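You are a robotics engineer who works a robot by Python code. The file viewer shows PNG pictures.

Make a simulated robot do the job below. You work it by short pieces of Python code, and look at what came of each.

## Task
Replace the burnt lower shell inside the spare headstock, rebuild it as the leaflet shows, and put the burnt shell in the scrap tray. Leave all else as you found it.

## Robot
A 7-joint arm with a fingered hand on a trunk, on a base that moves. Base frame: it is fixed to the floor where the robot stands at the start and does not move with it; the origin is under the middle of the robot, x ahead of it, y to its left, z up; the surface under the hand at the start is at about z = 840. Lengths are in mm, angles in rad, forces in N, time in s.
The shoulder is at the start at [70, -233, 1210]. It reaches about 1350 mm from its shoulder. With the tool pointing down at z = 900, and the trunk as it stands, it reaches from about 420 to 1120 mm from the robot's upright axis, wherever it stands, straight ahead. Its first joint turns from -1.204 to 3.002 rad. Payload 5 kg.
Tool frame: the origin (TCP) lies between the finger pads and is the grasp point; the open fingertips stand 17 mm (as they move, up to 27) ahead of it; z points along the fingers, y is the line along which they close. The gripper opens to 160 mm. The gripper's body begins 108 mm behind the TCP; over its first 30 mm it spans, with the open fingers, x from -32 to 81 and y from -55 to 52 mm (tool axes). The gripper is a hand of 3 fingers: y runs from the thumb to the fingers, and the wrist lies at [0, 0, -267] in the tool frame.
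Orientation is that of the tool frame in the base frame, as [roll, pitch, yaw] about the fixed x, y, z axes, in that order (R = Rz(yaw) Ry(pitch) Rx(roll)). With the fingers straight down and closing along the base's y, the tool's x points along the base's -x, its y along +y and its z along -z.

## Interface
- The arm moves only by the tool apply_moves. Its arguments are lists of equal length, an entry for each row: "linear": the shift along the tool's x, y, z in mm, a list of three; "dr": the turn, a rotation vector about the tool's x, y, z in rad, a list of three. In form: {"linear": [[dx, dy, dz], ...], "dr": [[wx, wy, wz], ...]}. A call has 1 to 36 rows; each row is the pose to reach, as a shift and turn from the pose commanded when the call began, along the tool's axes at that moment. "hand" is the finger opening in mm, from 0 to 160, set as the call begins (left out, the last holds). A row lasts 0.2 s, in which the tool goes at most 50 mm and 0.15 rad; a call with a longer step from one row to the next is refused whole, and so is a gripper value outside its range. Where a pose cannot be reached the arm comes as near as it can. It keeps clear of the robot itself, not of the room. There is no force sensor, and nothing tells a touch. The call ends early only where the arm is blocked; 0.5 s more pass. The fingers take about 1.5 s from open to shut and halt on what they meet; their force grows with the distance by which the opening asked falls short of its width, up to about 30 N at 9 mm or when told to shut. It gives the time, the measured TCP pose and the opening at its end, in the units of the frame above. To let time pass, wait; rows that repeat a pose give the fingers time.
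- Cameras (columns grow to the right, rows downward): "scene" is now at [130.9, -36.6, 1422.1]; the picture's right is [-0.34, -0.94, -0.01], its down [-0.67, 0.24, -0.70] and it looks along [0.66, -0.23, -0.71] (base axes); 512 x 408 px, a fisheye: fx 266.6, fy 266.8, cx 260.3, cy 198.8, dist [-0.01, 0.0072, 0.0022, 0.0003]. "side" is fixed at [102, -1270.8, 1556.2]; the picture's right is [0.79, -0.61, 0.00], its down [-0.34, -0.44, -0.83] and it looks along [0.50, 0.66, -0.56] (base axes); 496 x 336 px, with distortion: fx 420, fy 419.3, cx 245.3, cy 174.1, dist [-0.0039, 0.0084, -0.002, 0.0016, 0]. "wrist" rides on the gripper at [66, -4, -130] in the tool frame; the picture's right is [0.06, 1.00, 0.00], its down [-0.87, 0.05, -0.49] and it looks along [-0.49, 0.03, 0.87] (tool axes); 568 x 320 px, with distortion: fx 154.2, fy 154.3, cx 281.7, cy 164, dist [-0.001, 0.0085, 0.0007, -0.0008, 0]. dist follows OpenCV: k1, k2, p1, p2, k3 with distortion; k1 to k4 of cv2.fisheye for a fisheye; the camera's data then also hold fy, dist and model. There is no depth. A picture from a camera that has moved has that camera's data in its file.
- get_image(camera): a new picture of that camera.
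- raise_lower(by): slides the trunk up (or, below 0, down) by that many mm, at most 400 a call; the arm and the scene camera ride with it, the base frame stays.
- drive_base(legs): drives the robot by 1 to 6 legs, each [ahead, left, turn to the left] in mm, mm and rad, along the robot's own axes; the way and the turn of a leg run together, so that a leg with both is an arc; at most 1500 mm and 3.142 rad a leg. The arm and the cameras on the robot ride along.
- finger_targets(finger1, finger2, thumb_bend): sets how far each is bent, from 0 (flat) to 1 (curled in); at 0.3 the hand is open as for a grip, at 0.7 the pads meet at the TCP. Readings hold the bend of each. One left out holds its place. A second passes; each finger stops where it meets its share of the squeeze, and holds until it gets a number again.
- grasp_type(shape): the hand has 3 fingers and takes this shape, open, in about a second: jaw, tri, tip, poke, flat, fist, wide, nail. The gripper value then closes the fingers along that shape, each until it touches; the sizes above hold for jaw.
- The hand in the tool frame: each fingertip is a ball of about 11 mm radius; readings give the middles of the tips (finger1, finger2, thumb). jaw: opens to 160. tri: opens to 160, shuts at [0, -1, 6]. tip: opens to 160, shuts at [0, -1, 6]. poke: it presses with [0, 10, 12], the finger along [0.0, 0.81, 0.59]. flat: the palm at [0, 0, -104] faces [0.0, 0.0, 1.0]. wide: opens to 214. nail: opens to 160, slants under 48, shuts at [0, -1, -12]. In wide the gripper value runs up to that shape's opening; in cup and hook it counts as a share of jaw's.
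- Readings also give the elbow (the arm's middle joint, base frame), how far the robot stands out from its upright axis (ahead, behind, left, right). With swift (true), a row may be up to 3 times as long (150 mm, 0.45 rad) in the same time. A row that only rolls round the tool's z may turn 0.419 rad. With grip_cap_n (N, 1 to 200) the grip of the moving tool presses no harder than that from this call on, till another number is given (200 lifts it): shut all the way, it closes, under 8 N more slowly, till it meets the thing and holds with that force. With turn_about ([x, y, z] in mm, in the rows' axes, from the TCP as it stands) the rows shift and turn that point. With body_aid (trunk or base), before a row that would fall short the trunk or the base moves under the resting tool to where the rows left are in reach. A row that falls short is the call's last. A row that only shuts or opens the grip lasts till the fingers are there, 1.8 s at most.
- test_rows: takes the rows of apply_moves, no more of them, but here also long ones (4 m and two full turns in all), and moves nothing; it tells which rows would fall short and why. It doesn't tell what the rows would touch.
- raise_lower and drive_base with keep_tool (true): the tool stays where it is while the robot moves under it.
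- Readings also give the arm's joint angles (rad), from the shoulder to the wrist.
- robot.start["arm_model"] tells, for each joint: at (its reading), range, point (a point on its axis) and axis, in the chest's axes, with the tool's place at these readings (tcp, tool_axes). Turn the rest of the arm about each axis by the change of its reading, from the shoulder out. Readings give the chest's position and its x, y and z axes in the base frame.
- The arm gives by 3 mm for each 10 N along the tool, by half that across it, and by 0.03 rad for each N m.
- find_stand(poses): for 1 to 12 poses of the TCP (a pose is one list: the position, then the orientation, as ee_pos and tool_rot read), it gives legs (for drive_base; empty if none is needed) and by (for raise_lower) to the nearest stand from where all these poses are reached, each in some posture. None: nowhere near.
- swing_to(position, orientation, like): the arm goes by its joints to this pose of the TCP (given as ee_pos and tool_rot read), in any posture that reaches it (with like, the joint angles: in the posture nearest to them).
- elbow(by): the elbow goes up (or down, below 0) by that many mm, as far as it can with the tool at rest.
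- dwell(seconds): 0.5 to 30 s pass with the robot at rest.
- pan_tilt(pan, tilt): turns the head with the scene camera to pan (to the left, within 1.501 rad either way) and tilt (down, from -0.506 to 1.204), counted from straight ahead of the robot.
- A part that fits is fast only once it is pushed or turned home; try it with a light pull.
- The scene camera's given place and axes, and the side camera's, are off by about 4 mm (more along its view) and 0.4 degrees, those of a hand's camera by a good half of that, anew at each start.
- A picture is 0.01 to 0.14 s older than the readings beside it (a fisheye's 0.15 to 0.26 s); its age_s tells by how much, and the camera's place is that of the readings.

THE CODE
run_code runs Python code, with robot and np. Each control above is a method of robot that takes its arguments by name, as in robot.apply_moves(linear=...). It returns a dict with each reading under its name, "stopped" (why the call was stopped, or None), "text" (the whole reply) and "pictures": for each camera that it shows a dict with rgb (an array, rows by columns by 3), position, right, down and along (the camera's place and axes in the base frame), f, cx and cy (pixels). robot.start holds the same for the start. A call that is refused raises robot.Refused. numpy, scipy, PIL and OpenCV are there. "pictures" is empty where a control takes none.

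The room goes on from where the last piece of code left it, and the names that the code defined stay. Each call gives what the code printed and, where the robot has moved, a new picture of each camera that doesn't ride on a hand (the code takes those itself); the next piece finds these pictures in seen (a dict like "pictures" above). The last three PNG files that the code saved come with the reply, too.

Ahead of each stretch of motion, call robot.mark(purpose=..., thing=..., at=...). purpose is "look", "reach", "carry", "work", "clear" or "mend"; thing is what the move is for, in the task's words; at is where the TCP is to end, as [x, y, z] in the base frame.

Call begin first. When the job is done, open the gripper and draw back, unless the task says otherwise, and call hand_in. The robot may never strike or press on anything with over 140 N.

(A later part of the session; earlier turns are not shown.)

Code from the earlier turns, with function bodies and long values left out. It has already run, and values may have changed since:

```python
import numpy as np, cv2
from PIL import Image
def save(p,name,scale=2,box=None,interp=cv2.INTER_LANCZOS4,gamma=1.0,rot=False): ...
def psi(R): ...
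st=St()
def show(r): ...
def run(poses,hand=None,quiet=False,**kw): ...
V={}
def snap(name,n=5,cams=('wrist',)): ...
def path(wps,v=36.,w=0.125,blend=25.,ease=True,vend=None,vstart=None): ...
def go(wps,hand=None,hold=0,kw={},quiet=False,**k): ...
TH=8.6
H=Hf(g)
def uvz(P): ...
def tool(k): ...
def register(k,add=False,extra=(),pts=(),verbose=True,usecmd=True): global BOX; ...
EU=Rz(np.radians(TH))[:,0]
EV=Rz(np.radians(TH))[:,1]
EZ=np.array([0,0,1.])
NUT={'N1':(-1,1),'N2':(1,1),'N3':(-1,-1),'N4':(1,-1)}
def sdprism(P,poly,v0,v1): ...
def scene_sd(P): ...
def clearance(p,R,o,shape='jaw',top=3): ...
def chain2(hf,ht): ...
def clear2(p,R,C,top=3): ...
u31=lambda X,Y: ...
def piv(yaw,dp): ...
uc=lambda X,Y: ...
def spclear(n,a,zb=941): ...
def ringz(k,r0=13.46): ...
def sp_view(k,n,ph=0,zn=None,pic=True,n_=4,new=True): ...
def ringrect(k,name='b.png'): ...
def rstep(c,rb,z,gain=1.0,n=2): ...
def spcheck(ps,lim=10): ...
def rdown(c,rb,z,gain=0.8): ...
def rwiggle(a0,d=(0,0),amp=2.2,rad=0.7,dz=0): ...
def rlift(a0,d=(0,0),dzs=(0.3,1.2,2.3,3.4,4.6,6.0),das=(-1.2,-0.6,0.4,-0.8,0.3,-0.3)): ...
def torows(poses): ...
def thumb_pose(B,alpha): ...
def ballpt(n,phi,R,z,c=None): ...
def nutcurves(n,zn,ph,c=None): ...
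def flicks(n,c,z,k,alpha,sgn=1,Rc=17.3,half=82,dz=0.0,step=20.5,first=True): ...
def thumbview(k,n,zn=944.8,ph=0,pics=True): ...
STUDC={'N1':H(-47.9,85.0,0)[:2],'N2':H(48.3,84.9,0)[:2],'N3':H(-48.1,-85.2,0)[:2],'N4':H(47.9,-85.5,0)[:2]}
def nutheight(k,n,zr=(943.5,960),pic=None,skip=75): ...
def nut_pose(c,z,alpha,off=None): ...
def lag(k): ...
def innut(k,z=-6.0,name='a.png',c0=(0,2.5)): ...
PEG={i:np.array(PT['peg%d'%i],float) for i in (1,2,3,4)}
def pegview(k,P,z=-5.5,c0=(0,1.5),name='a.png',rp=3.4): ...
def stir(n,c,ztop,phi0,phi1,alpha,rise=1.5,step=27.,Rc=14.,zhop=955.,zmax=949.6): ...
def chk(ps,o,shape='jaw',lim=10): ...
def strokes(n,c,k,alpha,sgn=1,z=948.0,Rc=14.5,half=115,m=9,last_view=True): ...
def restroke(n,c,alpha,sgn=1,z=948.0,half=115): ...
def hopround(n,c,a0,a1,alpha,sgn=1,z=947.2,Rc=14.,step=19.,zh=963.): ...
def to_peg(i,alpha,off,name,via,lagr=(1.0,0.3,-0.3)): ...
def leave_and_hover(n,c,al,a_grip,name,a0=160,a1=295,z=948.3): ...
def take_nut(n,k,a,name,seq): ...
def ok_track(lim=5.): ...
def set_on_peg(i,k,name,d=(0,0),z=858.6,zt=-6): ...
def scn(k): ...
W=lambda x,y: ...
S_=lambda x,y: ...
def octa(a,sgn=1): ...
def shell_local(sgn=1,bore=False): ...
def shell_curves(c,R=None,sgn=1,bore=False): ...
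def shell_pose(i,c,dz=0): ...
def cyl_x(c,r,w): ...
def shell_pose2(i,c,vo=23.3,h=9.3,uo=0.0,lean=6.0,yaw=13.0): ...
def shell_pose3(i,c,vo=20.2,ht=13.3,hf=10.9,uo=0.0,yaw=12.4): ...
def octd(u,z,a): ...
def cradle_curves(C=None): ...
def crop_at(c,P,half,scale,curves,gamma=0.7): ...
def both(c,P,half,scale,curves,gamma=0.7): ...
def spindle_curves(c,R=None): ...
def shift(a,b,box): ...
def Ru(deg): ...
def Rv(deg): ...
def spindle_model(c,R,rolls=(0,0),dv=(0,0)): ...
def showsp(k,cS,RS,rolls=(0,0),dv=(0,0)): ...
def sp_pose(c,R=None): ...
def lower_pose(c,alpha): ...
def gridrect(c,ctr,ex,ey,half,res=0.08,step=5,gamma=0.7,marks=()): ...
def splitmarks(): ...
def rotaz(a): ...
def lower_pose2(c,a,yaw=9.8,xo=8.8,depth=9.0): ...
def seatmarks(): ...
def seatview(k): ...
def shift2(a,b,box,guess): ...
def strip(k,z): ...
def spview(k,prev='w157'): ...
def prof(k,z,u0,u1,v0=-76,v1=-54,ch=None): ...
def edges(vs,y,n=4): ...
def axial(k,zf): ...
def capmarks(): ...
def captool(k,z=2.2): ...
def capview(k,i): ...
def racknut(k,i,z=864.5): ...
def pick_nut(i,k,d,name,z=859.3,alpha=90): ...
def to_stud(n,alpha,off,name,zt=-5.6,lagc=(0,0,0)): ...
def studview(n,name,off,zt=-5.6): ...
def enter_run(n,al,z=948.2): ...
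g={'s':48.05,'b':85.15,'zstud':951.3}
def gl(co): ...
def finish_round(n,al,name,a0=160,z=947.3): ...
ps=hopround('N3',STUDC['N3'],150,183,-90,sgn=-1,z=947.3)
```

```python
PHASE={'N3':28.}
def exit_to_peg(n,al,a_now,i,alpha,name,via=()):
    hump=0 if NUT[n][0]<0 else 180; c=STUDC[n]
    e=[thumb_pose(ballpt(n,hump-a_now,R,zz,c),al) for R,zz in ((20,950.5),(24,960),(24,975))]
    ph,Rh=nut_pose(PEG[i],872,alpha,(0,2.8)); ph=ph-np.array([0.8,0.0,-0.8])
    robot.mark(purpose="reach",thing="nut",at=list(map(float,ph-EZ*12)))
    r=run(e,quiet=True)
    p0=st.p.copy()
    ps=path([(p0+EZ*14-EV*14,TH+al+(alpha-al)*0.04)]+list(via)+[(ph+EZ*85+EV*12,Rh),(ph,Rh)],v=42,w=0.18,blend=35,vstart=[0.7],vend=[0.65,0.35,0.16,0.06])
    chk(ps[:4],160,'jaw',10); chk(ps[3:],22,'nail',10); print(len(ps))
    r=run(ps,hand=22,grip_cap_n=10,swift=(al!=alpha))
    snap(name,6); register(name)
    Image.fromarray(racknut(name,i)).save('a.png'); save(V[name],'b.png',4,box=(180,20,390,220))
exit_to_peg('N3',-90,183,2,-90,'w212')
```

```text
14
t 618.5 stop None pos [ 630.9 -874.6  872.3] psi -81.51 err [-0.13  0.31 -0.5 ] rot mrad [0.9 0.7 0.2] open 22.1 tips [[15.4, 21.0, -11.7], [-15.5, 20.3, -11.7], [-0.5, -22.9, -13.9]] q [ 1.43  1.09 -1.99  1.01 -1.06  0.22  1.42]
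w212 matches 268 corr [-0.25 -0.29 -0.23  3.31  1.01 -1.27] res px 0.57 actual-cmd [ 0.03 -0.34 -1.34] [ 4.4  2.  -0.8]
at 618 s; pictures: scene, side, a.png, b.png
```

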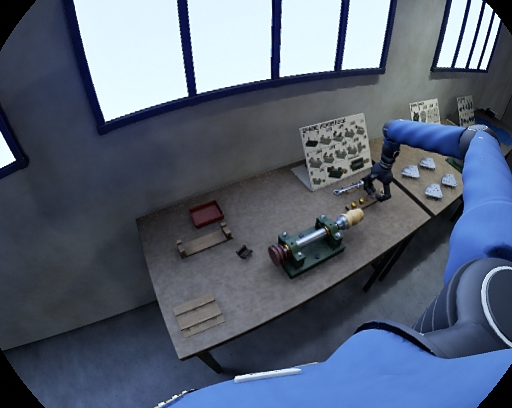

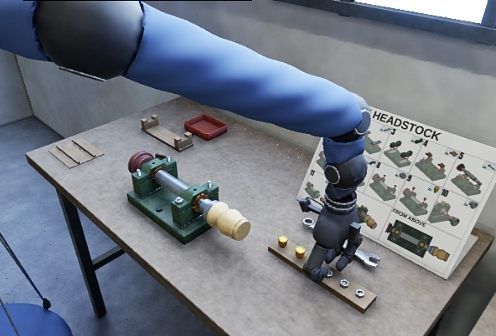

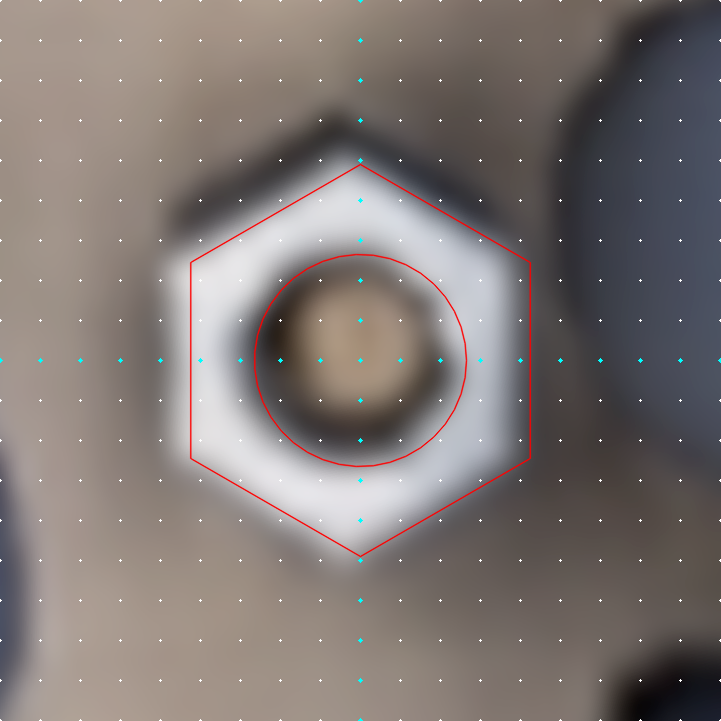

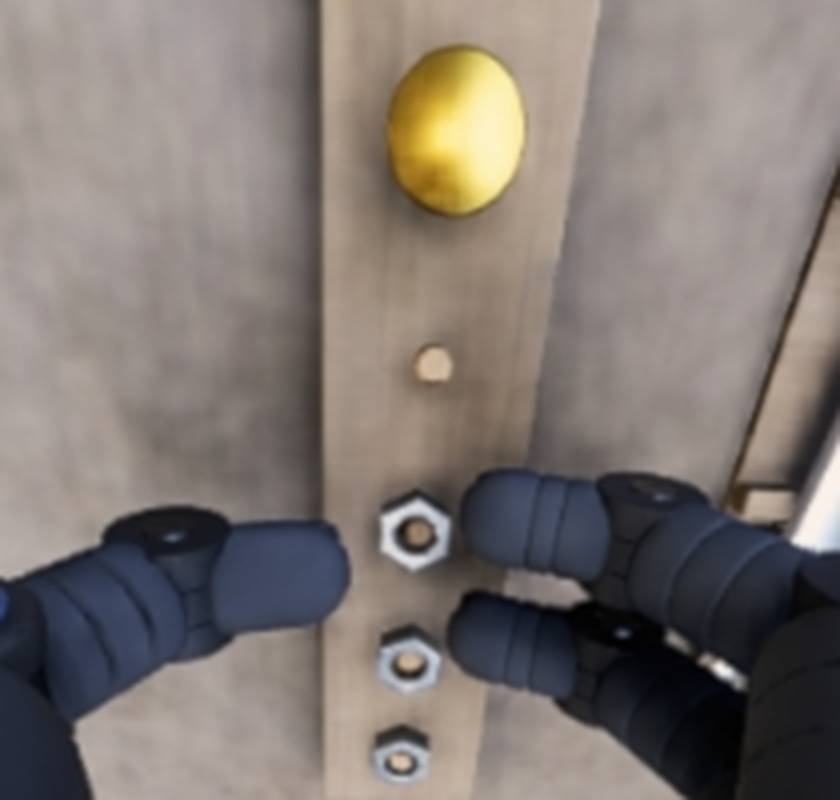

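```python
NEXT='N1'
def pick_nut(i,k,d,name,z=858.8,alpha=90,yo=1.8):
    c=PEG[i][:2]+(EU*d[0]+EV*d[1])[:2]
    ph,Rh=nut_pose(c,z,alpha,(0,yo)); ph=ph-lag(k)*[0.8,0.8,0.8]
    r=go([(ph,Rh)],v=7,quiet=True)
    r=run([(ph,Rh)],hand=0,grip_cap_n=8,quiet=True)
    snap(name+'a',3); register(name+'a',verbose=False); print(uvz(tool(name+'a')[0]).round(1),st.r['fingertips'])
    if st.r['opening']>7: print('not shut yet',st.r['opening']); return
    robot.mark(purpose="carry",thing="nut",at=list(map(float,np.r_[STUDC[NEXT],946])))
    r=run([(ph+EZ*dz,Rh) for dz in (1.5,4,9,16,24)])
    snap(name,5); register(name,verbose=False); zt=tool(name+'a')[0][2]-864.5; print('nut top in tool',zt)
    Image.fromarray(np.hstack([innut(name+'a',zt,None,(0,2)),innut(name,zt,None,(0,2))])).save('a.png')
pick_nut(2,'w212',(-0.9,0.1),'w213',alpha=-90)
```

```text
[  76.8 -435.6  858.4] [[14.8, 11.6, -12.2], [-15.0, 9.7, -11.7], [-0.1, -15.0, -12.5]]
t 622.7 stop None pos [ 631.2 -875.8  883.8] psi -81.51 err [-0.69 -1.27 -0.07] rot mrad [ 1.2 -1.4  0.2] open 2.6 tips [[14.8, 11.6, -12.2], [-15.0, 9.7, -11.7], [-0.1, -15.0, -12.5]] q [ 1.45  1.1  -1.98  1.02 -1.09  0.21  1.41]
nut top in tool -6.139941496003303
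at 623 s; pictures: scene, side, a.png
```

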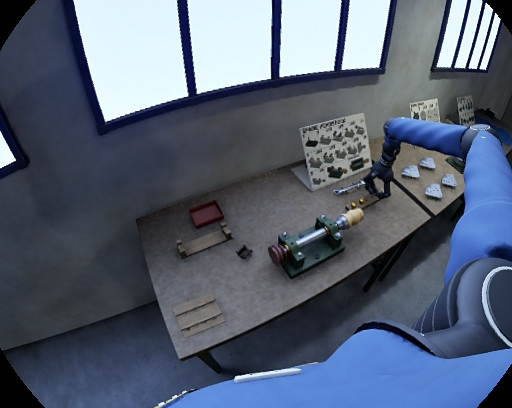

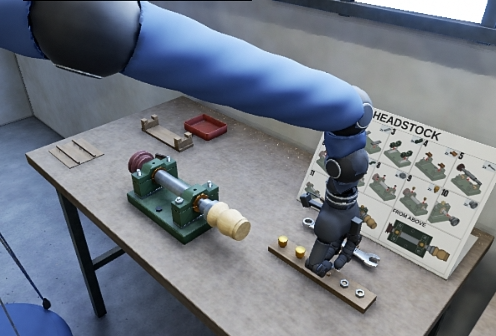

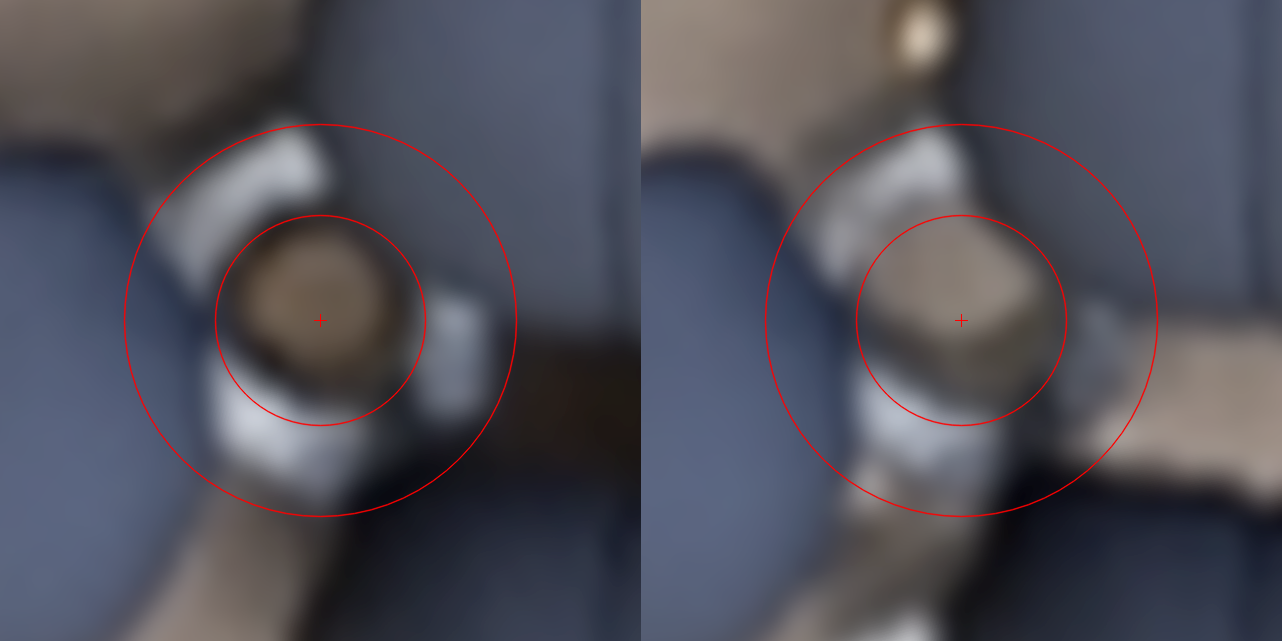

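```python
def to_stud(n,alpha,off,name,zt=-5.6,lagc=(0,0,0),w=0.147):
    ph,Rh=nut_pose(STUDC[n],961.3+zt,alpha,off); ph=ph-np.array(lagc)
    p0=st.p.copy(); a0=psi(st.R)-TH
    ps=path([(np.r_[p0[:2],978.],TH+a0+(alpha-a0)*0.14),(ph+EZ*32-EV*10,TH+a0+(alpha-a0)*0.97),(ph,Rh)],v=42,w=w,blend=35,vstart=[0.6],vend=[0.65,0.35,0.16,0.06])
    chk(ps,3,'nail',8); print(len(ps)); r=run(ps)
    studview(n,name,off,zt)
OFF=(0.3,1.6)
to_stud('N1',90,OFF,'w214',zt=-5.4)
```

```text
25
t 628.6 stop None pos [ 434.4 -377.8  956.3] psi 98.53 err [ 0.62 -0.14  0.4 ] rot mrad [4.9 1.3 0.8] open 2.6 tips [[14.8, 9.7, -11.8], [-15.0, 9.7, -11.7], [-0.1, -15.0, -12.5]] q [ 1.69  0.99 -2.17  2.22 -1.12 -0.25 -0.56]
w214 matches 146 corr [-1.01  0.29  0.13 -0.99  0.3   0.48] res px 0.36 actual-cmd [-1.03  0.54  0.03] [3.9 1.6 1. ]
peg top in tool [1.01 0.65 4.62]
at 629 s; pictures: scene, side, a.png
```

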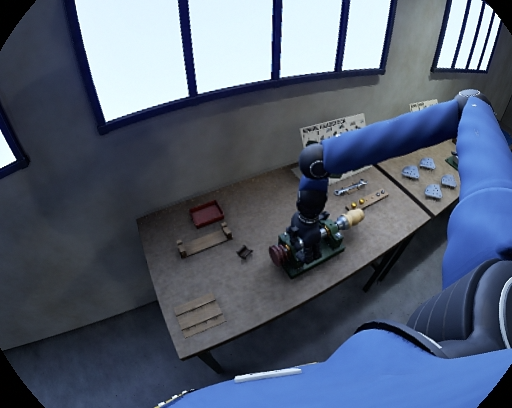

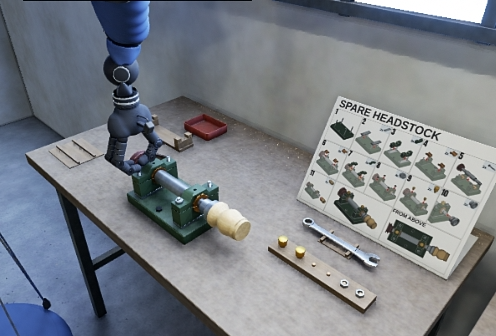

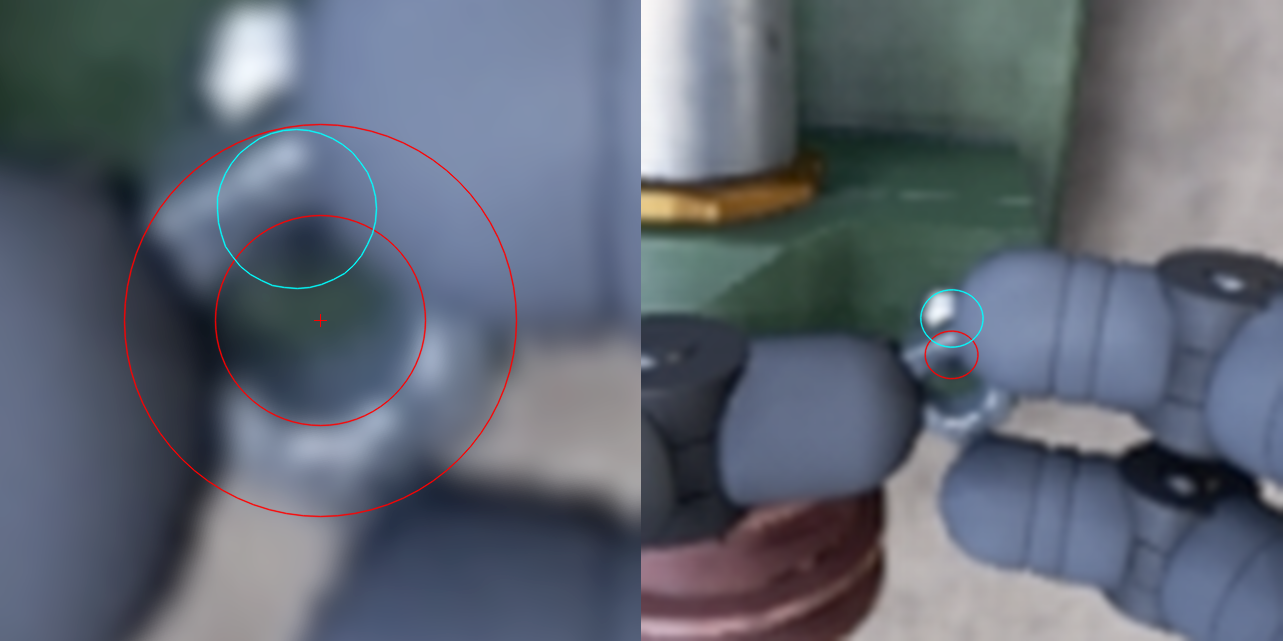

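```python
OFF=(0.4,1.35)
p=st.p+st.R@np.array([0.4,-0.5,0]); R=st.R
r=run([(p-EZ*d,R) for d in (0.8,2.0,3.2,4.5,6.0)])
studview('N1','w215',OFF)
```

```text
t 629.9 stop None pos [ 435.1 -378.5  950.5] psi 98.53 err [ 0.77 -0.52  0.6 ] rot mrad [4.9 1.3 0.8] open 2.5 tips [[14.8, 9.7, -11.8], [-15.0, 9.7, -11.7], [-0.1, -15.0, -12.5]] q [ 1.68  0.99 -2.18  2.21 -1.11 -0.25 -0.57]
w215 matches 150 corr [-1.01 -0.31  0.79 -0.69  0.12  0.56] res px 0.34 actual-cmd [-0.21 -0.45  0.7 ] [3.8 0.8 1.7]
peg top in tool [-0.52  1.82 -0.7 ]
at 630 s; pictures: scene, side, a.png
```

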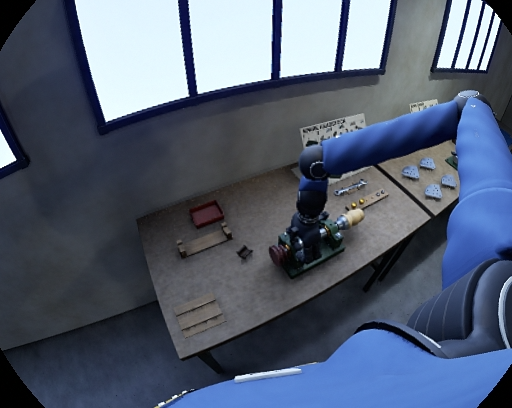

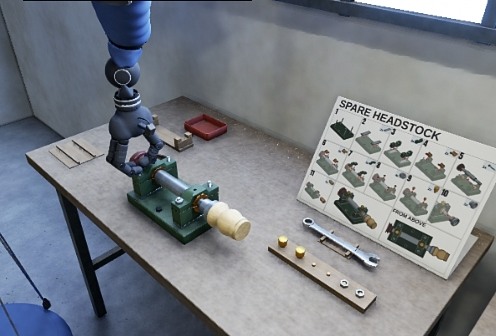

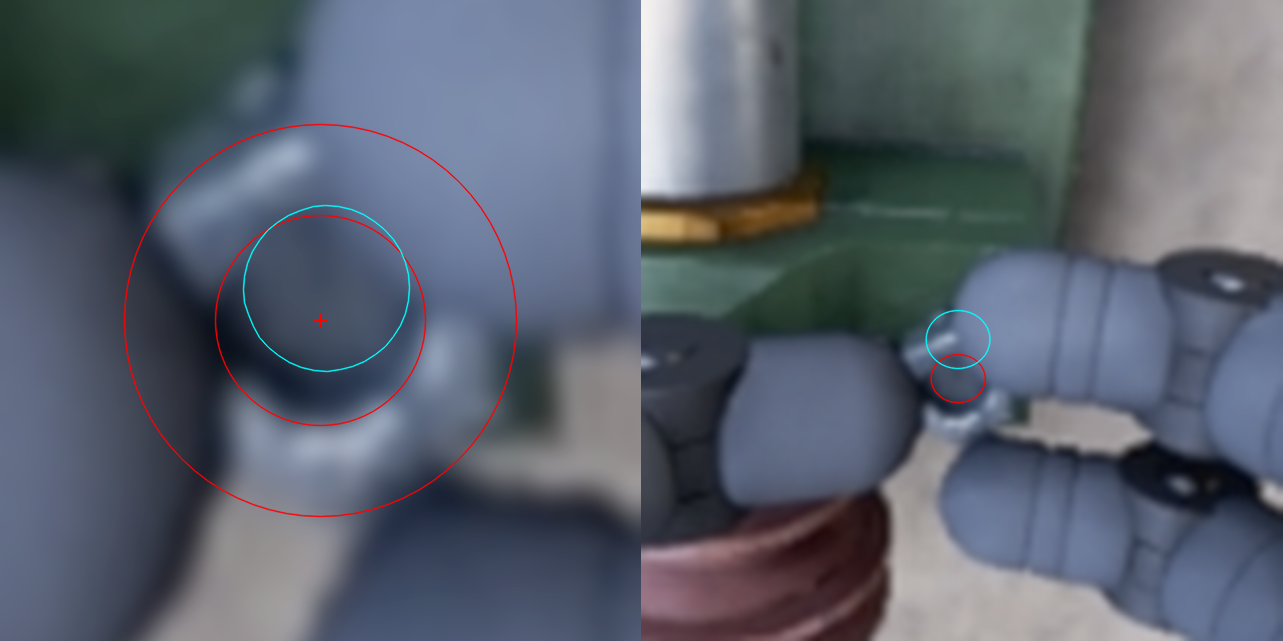

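```python
robot.mark(purpose="work",thing="start the nut on its stud",at=list(map(float,np.r_[STUDC['N1'],945])))
OFF=(0.0,1.4); cc=STUDC['N1']+np.array([0.3,0]); z0=st.p[2]
ps=[nut_pose(cc,z,a,OFF) for a,z in ((90,z0-1.3),(89,z0-2.9),(87,945.7),(81,945.2),(71,945.0),(58,944.6),(45,944.0),(32,943.7),(19,943.7),(8,943.7),(2,943.7),(0,943.8))]
r=run(ps,swift=True)
studview('N1','w216',OFF,-6.0); print(nutheight('w216','N1'))
p=st.p.copy(); R=st.R
r=run([(p+EZ*d,R) for d in (1.5,3.3,5.0)])
snap('w217',5); register('w217'); print(nutheight('w217','N1',pic='b.png'))
```

```text
t 632.7 stop None pos [ 432.8 -379.2  946.2] psi 8.28 err [0.05 0.37 2.4 ] rot mrad [-3.   2.6 -3.4] open 2.5 tips [[14.8, 9.7, -11.8], [-15.0, 9.7, -11.7], [-0.1, -15.0, -12.5]] q [ 1.63  1.   -2.11  2.21 -1.15 -0.27  1.  ]
w216 matches 246 corr [ 0.04 -0.12  0.1   1.3   0.02  8.22] res px 0.45 actual-cmd [0.36 0.23 1.32] [-1.1  3.6  5.4]
peg top in tool [ 0.7   1.28 -6.18]
(np.float64(951.7), np.float64(0.0), 56.8)
t 633.5 stop None pos [ 432.9 -379.7  947.3] psi 8.28 err [ 0.15 -0.13 -1.5 ] rot mrad [-3.   2.6 -3.4] open 1.0 tips [[14.5, 11.3, -11.9], [-15.8, 9.6, -10.9], [-0.1, -14.6, -12.8]] q [ 1.63  1.   -2.11  2.21 -1.16 -0.26  1.  ]
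w217 matches 275 corr [-0.57 -0.26 -1.17  1.04  1.2  -0.21] res px 0.39 actual-cmd [ 0.31 -0.31 -2.84] [-1.2  4.5 -2.6]
(np.float64(951.7), np.float64(58.0), 55.0)
at 633 s; pictures: scene, side, a.png, b.png
```

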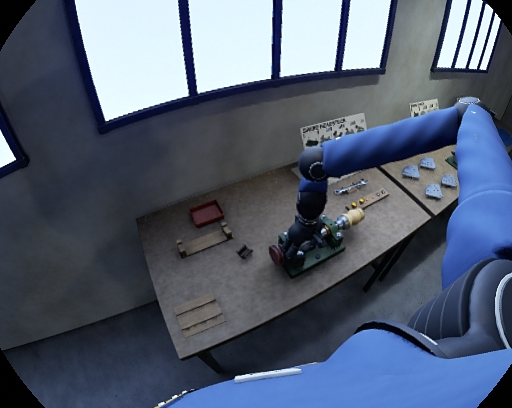

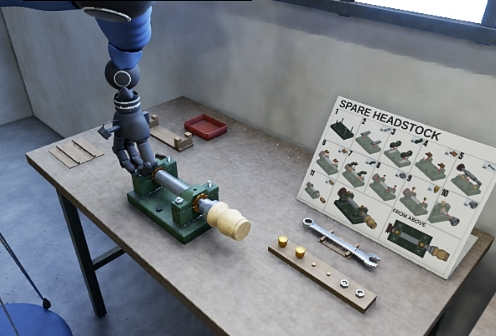

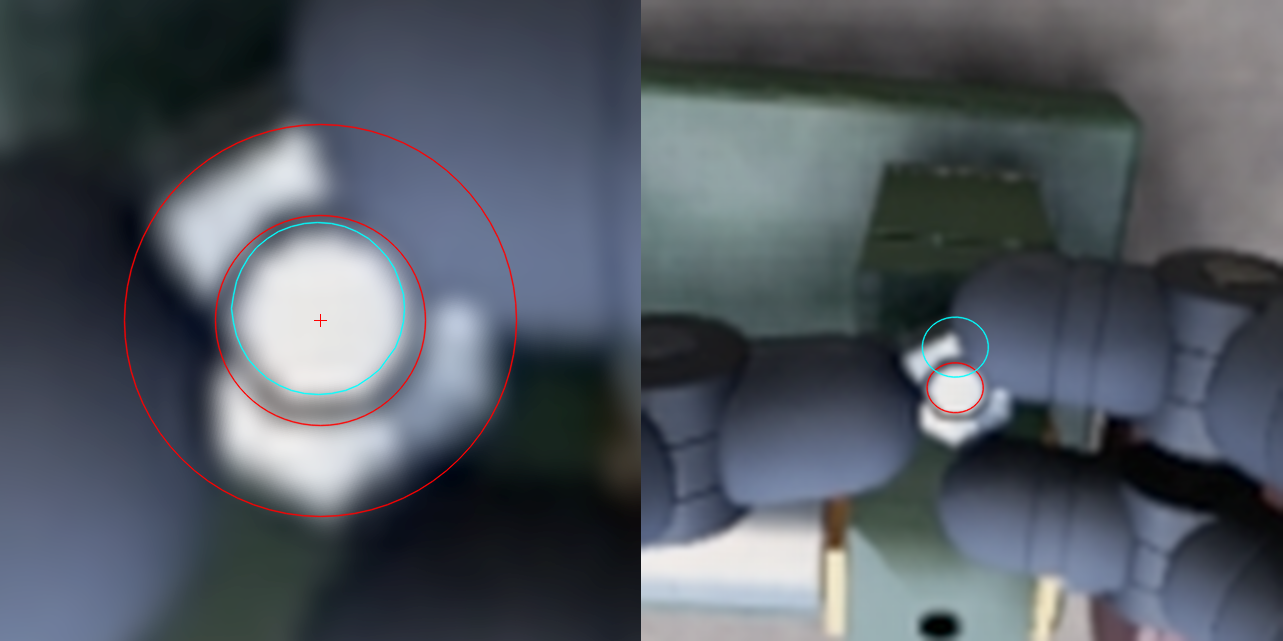

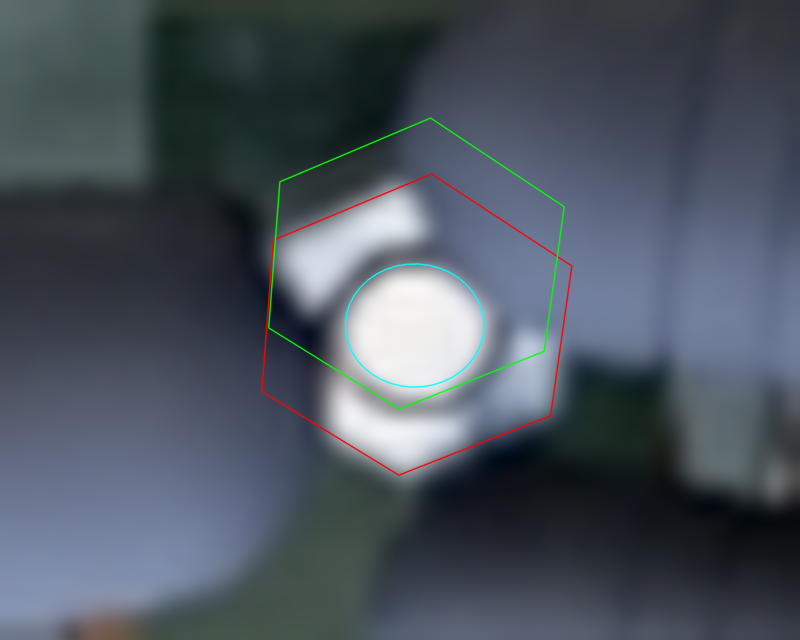

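```python
robot.mark(purpose="work",thing="run the nut down with the thumb",at=list(map(float,thumb_pose(ballpt('N1',-160,14,948,STUDC['N1']),-90)[0])))
r=enter_run('N1',-90); show(r)
ps=hopround('N1',STUDC['N1'],64,720+160,-90,sgn=-1,z=948.2); print(len(ps))
r=run(ps)
im=thumbview('w218','N1'); print(nutheight('w218','N1',pic='a.png'))
```

```text
closest ((1.9, 'cap1', [0.0, -92.0, 17.0]), 10)
11
t 639.3 stop None pos [ 535.2 -382.8  956.7] psi -81.62 err [-0.49 -0.04  0.6 ] rot mrad [-1.2  1.4 -1.8] open 159.7 tips [[14.5, 89.5, 6.8], [-14.6, 90.1, 6.6], [-0.2, -91.9, 4.9]] q [ 1.59  0.94 -2.    2.   -1.2  -0.16  2.45]
42
t 648.8 stop None pos [ 509.8 -372.1  952.7] psi -81.28 err [-1.13 -0.8  -0.1 ] rot mrad [-2.   6.4  4.2] open 159.7 tips [[14.5, 89.5, 6.8], [-14.6, 90.1, 6.6], [0.3, -95.4, 3.4]] q [ 1.59  0.94 -2.01  2.06 -1.2  -0.18  2.5 ]
w218 ball [-62.4  79.2 947.6] R 15.5 phi 202 cmd [-61.1  80.2 948.2] thumb [0.3, -95.4, 3.4]
(np.float64(947.1), np.float64(2.0), 51.6)
at 649 s; pictures: scene, side, a.png
```

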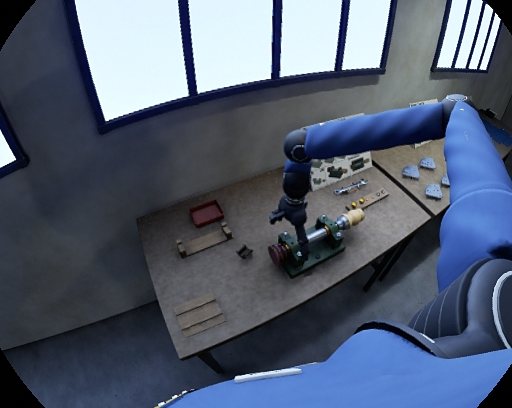

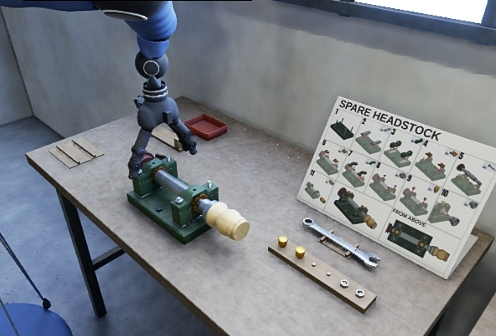

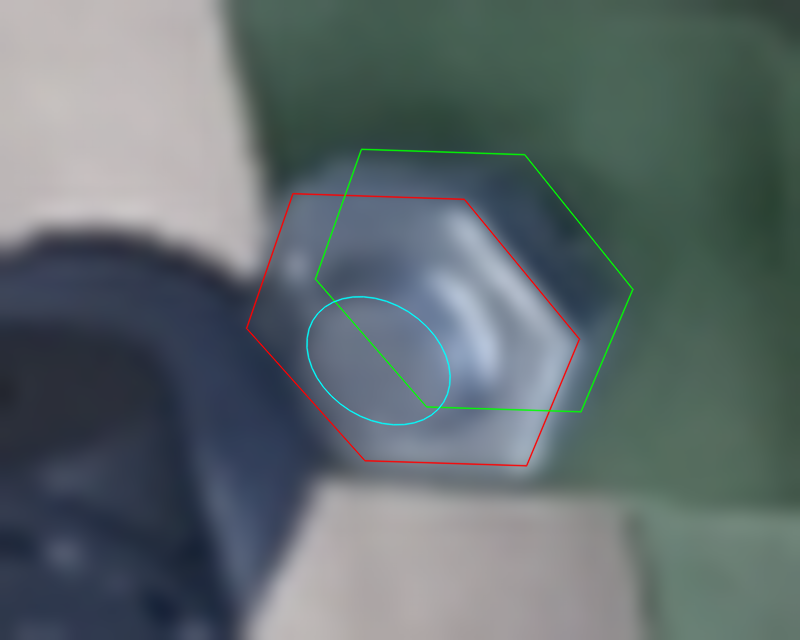

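```python
def run_more(n,al,rounds,name,a0=160,z=947.4):
    ps=hopround(n,STUDC[n],a0,360*rounds+150,al,sgn=-1,z=z); r=run(ps,quiet=True)
    thumbview(name,n); o1=nutheight(name,n,pic='a.png'); print(o1)
    ps=hopround(n,STUDC[n],150,183,al,sgn=-1,z=z); r=run(ps,quiet=True)
    thumbview(name+'b',n); o2=nutheight(name+'b',n,pic='b.png'); print(o2)
run_more('N1',-90,3,'w219')
```

```text
w219 ball [-61.5  76.  947.8] R 16.2 phi 214 cmd [-60.   78.  947.4] thumb [1.0, -94.0, 4.4]
(np.float64(944.5), np.float64(12.0), 60.2)
w219b ball [-63.4  84.  948.2] R 15.4 phi 184 cmd [-61.9  85.7 947.4] thumb [1.0, -94.0, 4.4]
(np.float64(944.3), np.float64(36.0), 52.9)
at 662 s; pictures: scene, side, a.png, b.png
```

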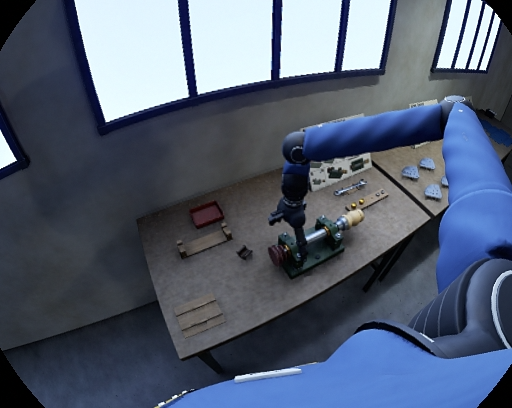

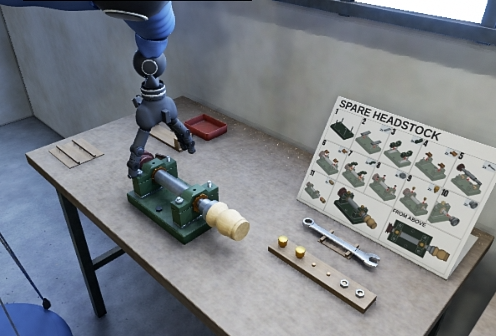

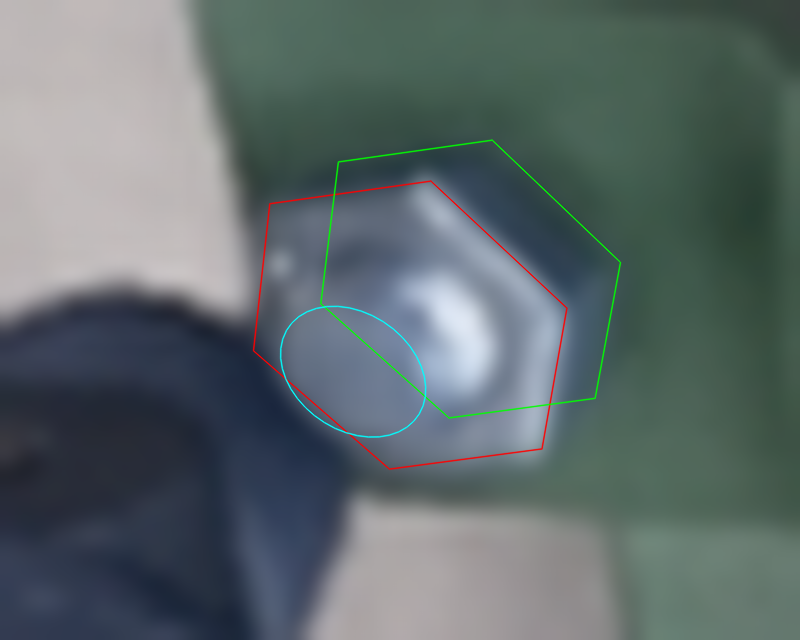

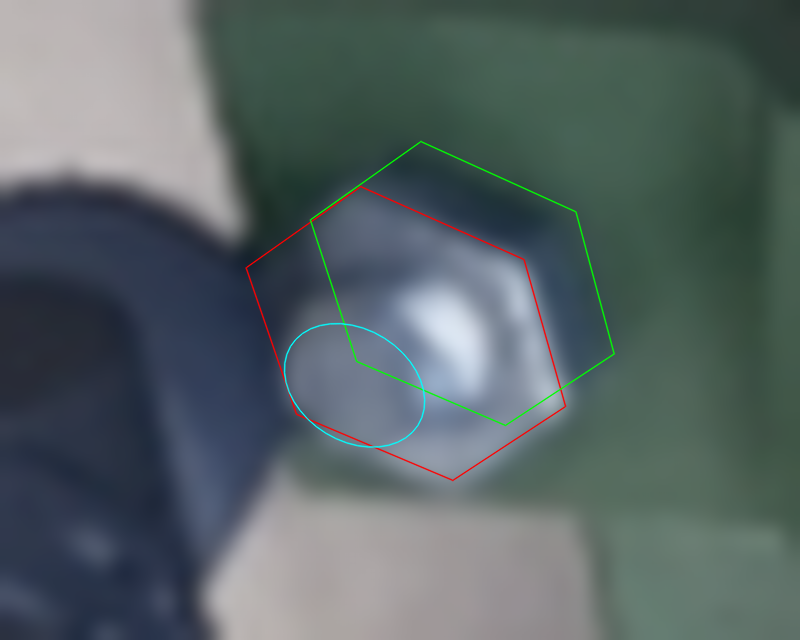

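```python
run_more('N1',-90,1,'w220',a0=183,z=947.3)
```

```text
w220 ball [-61.1  76.9 948.5] R 15.4 phi 212 cmd [-60.   78.  947.3] thumb [0.0, -95.7, 4.0]
(np.float64(943.5), np.float64(28.0), 54.7)
w220b ball [-64.1  85.1 948.5] R 16.0 phi 180 cmd [-61.9  85.7 947.3] thumb [-0.2, -92.2, 4.4]
(np.float64(943.5), np.float64(30.0), 58.2)
at 666 s; pictures: scene, side, a.png, b.png
```

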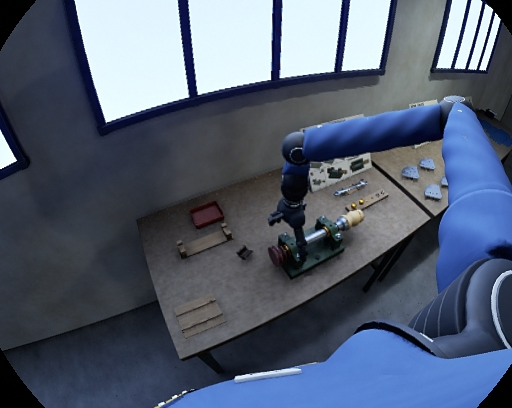

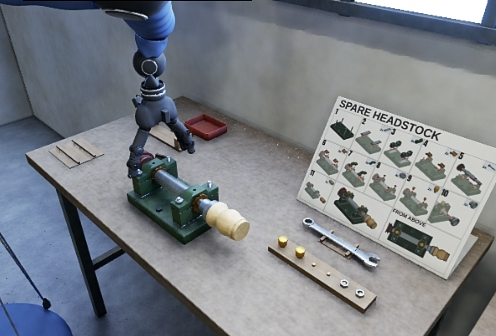

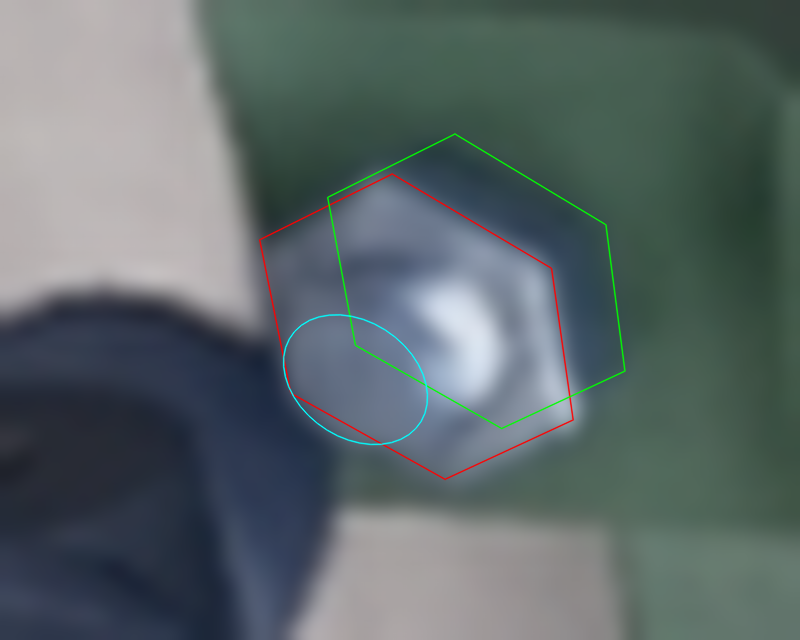

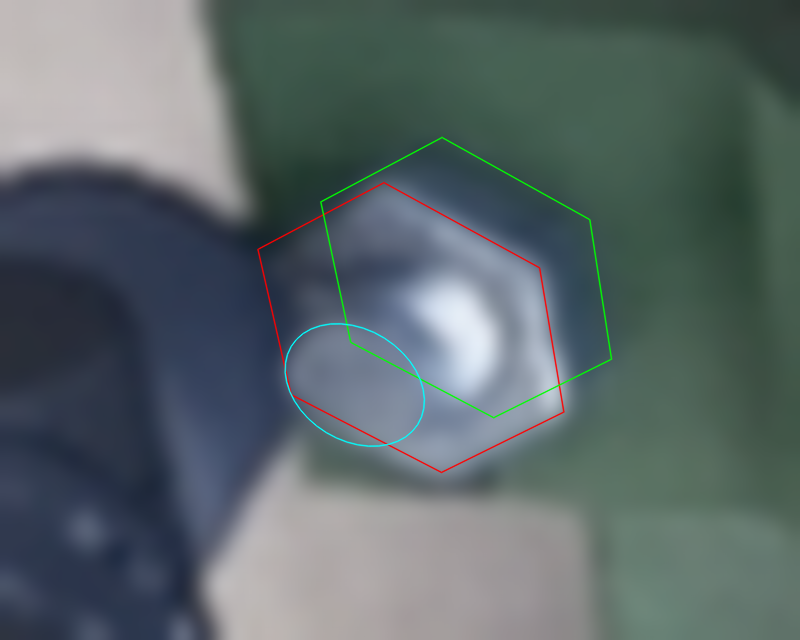

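```python
PHASE['N1']=29.
exit_to_peg('N1',-90,183,3,90,'w221',via=[(H(62,-200,992),TH+10)])
```

```text
23
t 673.3 stop None pos [ 641.7 -912.9  873.4] psi 98.64 err [-0.57  0.69  0.6 ] rot mrad [2.9 1.  2.8] open 21.7 tips [[15.2, 20.5, -10.8], [-14.0, 21.4, -12.0], [0.0, -23.1, -13.8]] q [ 1.44  1.03 -2.09  0.87 -1.02  0.34 -1.77]
w221 matches 177 corr [ 0.35  0.77 -0.57 -0.35 -1.05 -1.  ] res px 0.42 actual-cmd [ 0.01  1.43 -0.61] [ 2.2 -1.3  1.1]
at 673 s; pictures: scene, side, a.png, b.png
```

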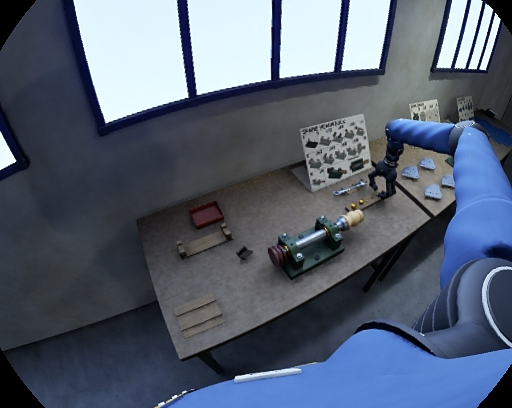

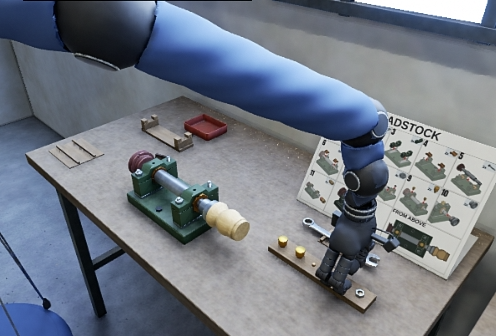

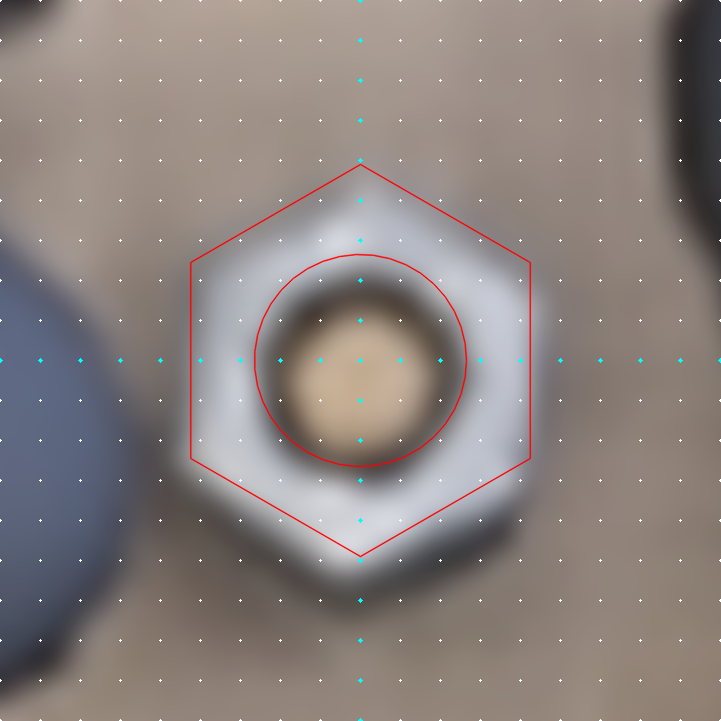

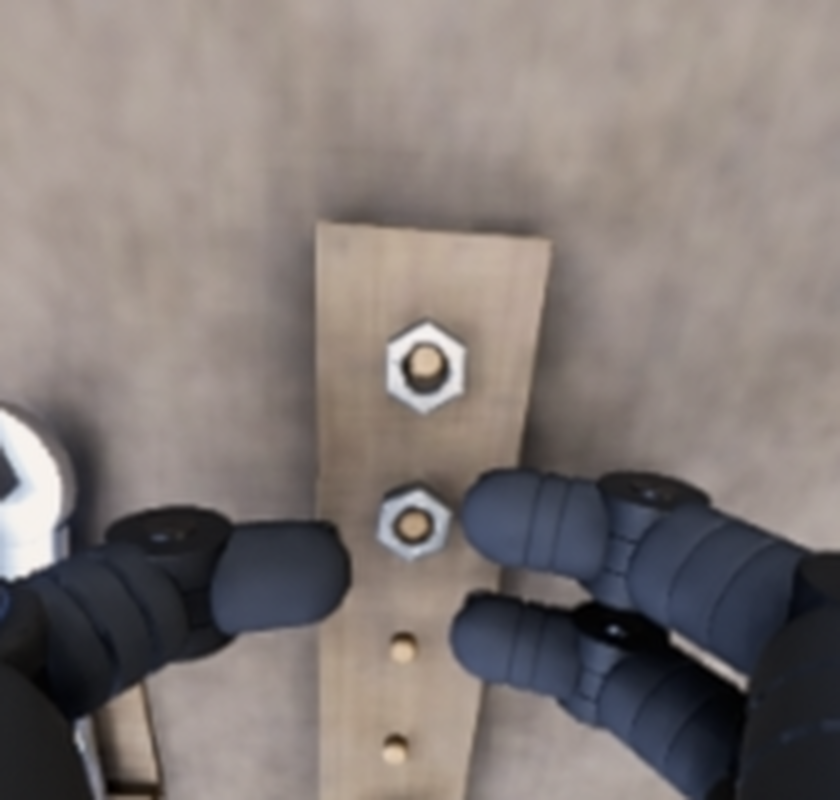

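```python
NEXT='N4'
pick_nut(3,'w221',(0.2,-0.8),'w222',z=859.5,alpha=86)
```

```text
[  81.1 -476.8  859.5] [[15.1, 10.6, -12.6], [-15.7, 11.5, -12.6], [-0.3, -14.9, -13.4]]
t 677.8 stop None pos [ 641.5 -916.5  884.7] psi 94.80 err [-0.9  -0.73  0.71] rot mrad [-2.8 -2.8  5.6] open 2.2 tips [[15.1, 10.6, -12.6], [-15.7, 11.5, -12.6], [-0.3, -14.9, -13.4]] q [ 1.45  1.04 -2.07  0.87 -1.04  0.31 -1.72]
nut top in tool -5.019349744694409
at 678 s; pictures: scene, side, a.png
```

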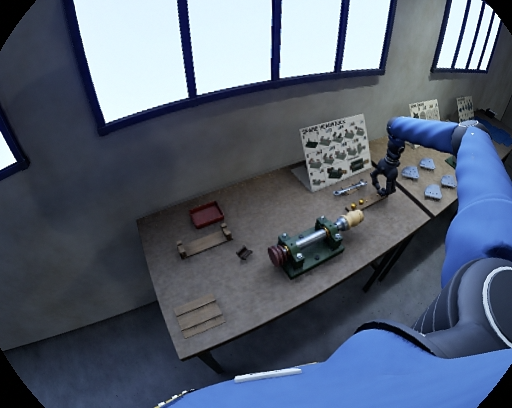

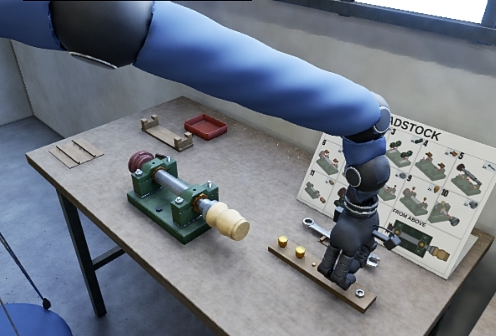

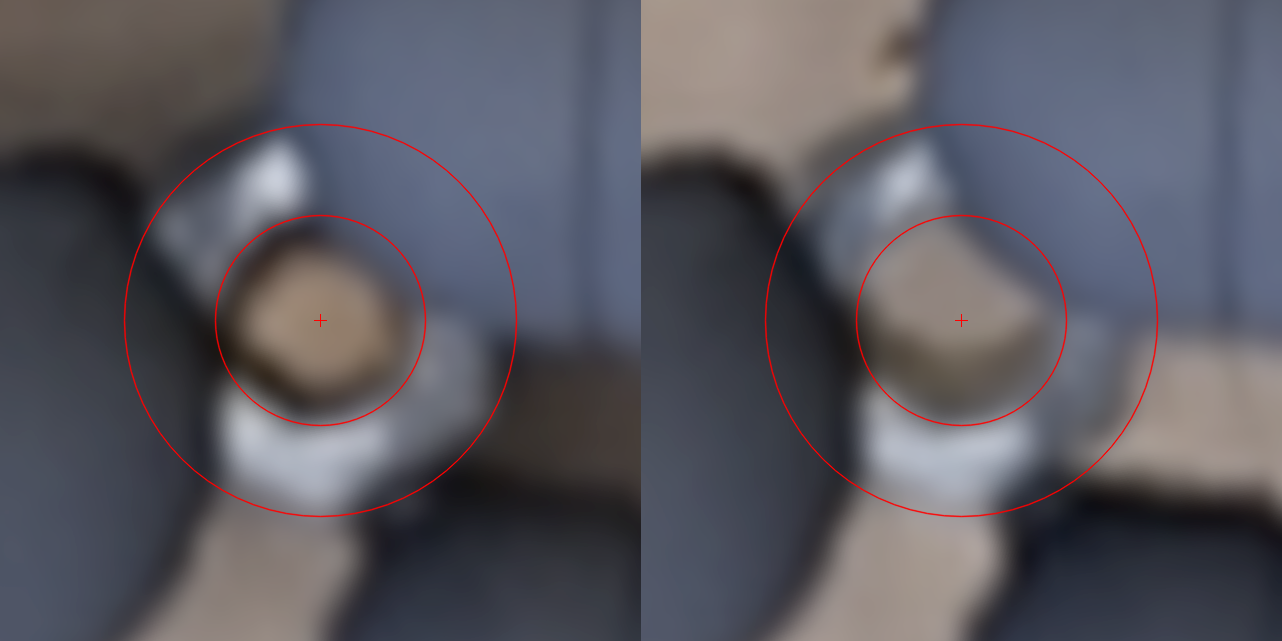

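```python
OFF=(0.2,1.5)
to_stud('N4',192,OFF,'w223',zt=-5.0)
```

```text
17
t 682.0 stop None pos [ 550.6 -531.5  955.5] psi -159.60 err [-0.83 -0.14 -0.8 ] rot mrad [-0.3  5.2 -1.4] open 2.0 tips [[15.1, 10.6, -12.6], [-15.7, 11.5, -12.6], [-0.3, -14.9, -13.4]] q [ 1.7   1.1  -2.15  1.87 -1.12 -0.07 -2.76]
w223 matches 148 corr [-0.03 -0.04  0.42  0.96  0.2  -1.32] res px 0.25 actual-cmd [-1.25 -0.82 -0.05] [ 1.3  5.  -2.8]
peg top in tool [1.68 1.18 4.94]
at 682 s; pictures: scene, side, a.png
```

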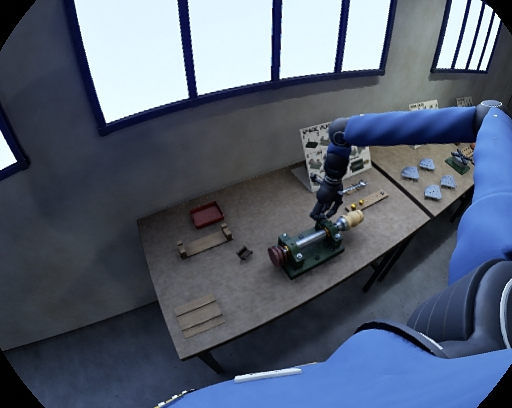

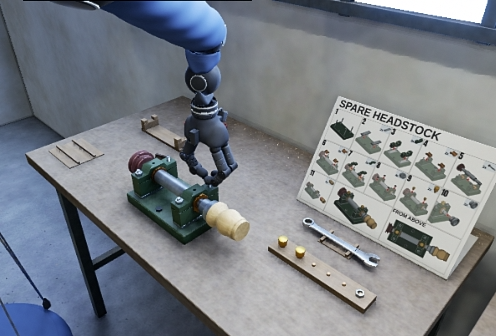

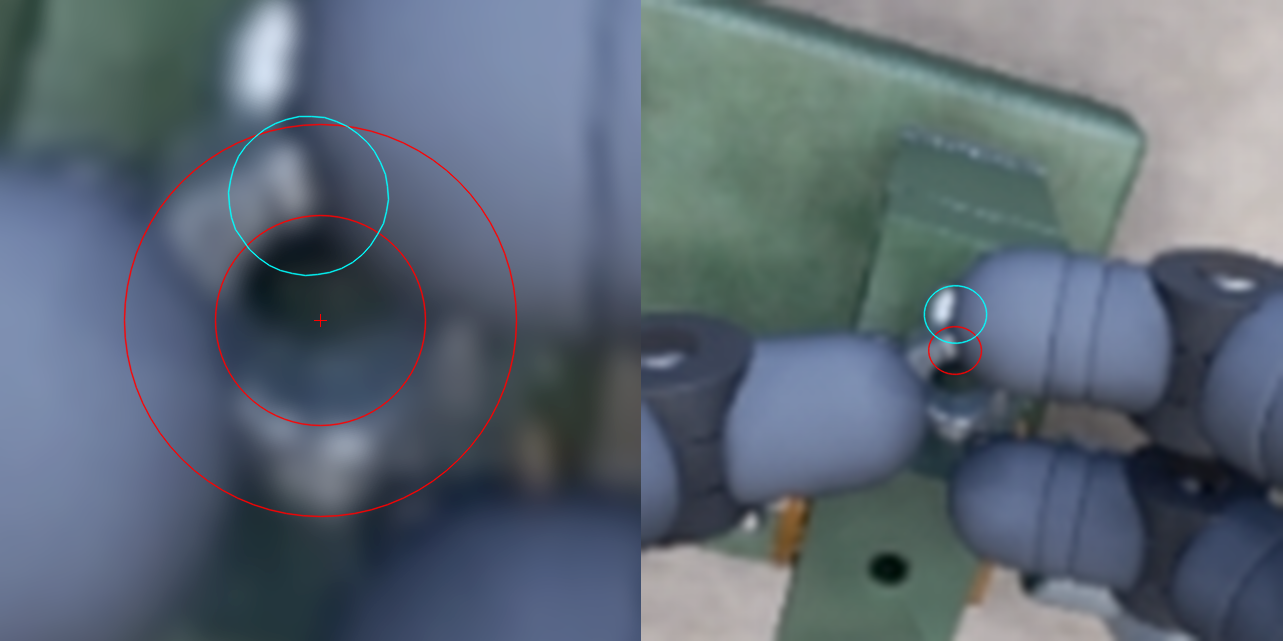

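```python
p=st.p+st.R@np.array([0.9,-0.2,0]); R=st.R
r=run([(p-EZ*d,R) for d in (0.6,1.8,3.0,4.4,6.0)])
studview('N4','w224',OFF,-5.0)
```

```text
t 683.3 stop None pos [ 552.6 -531.3  951.8] psi -159.60 err [ 0.4  -0.44  1.5 ] rot mrad [-0.3  5.2 -1.4] open 2.0 tips [[15.1, 10.6, -12.6], [-15.7, 11.5, -12.6], [-0.3, -14.9, -13.4]] q [ 1.7   1.09 -2.15  1.86 -1.11 -0.08 -2.76]
w224 matches 150 corr [-1.2   0.18  0.26  1.23  0.63 -1.45] res px 0.24 actual-cmd [-0.73 -0.12  0.53] [ 1.1  5.  -2.5]
peg top in tool [ 0.03  1.84 -0.47]
at 683 s; pictures: scene, side, a.png
```

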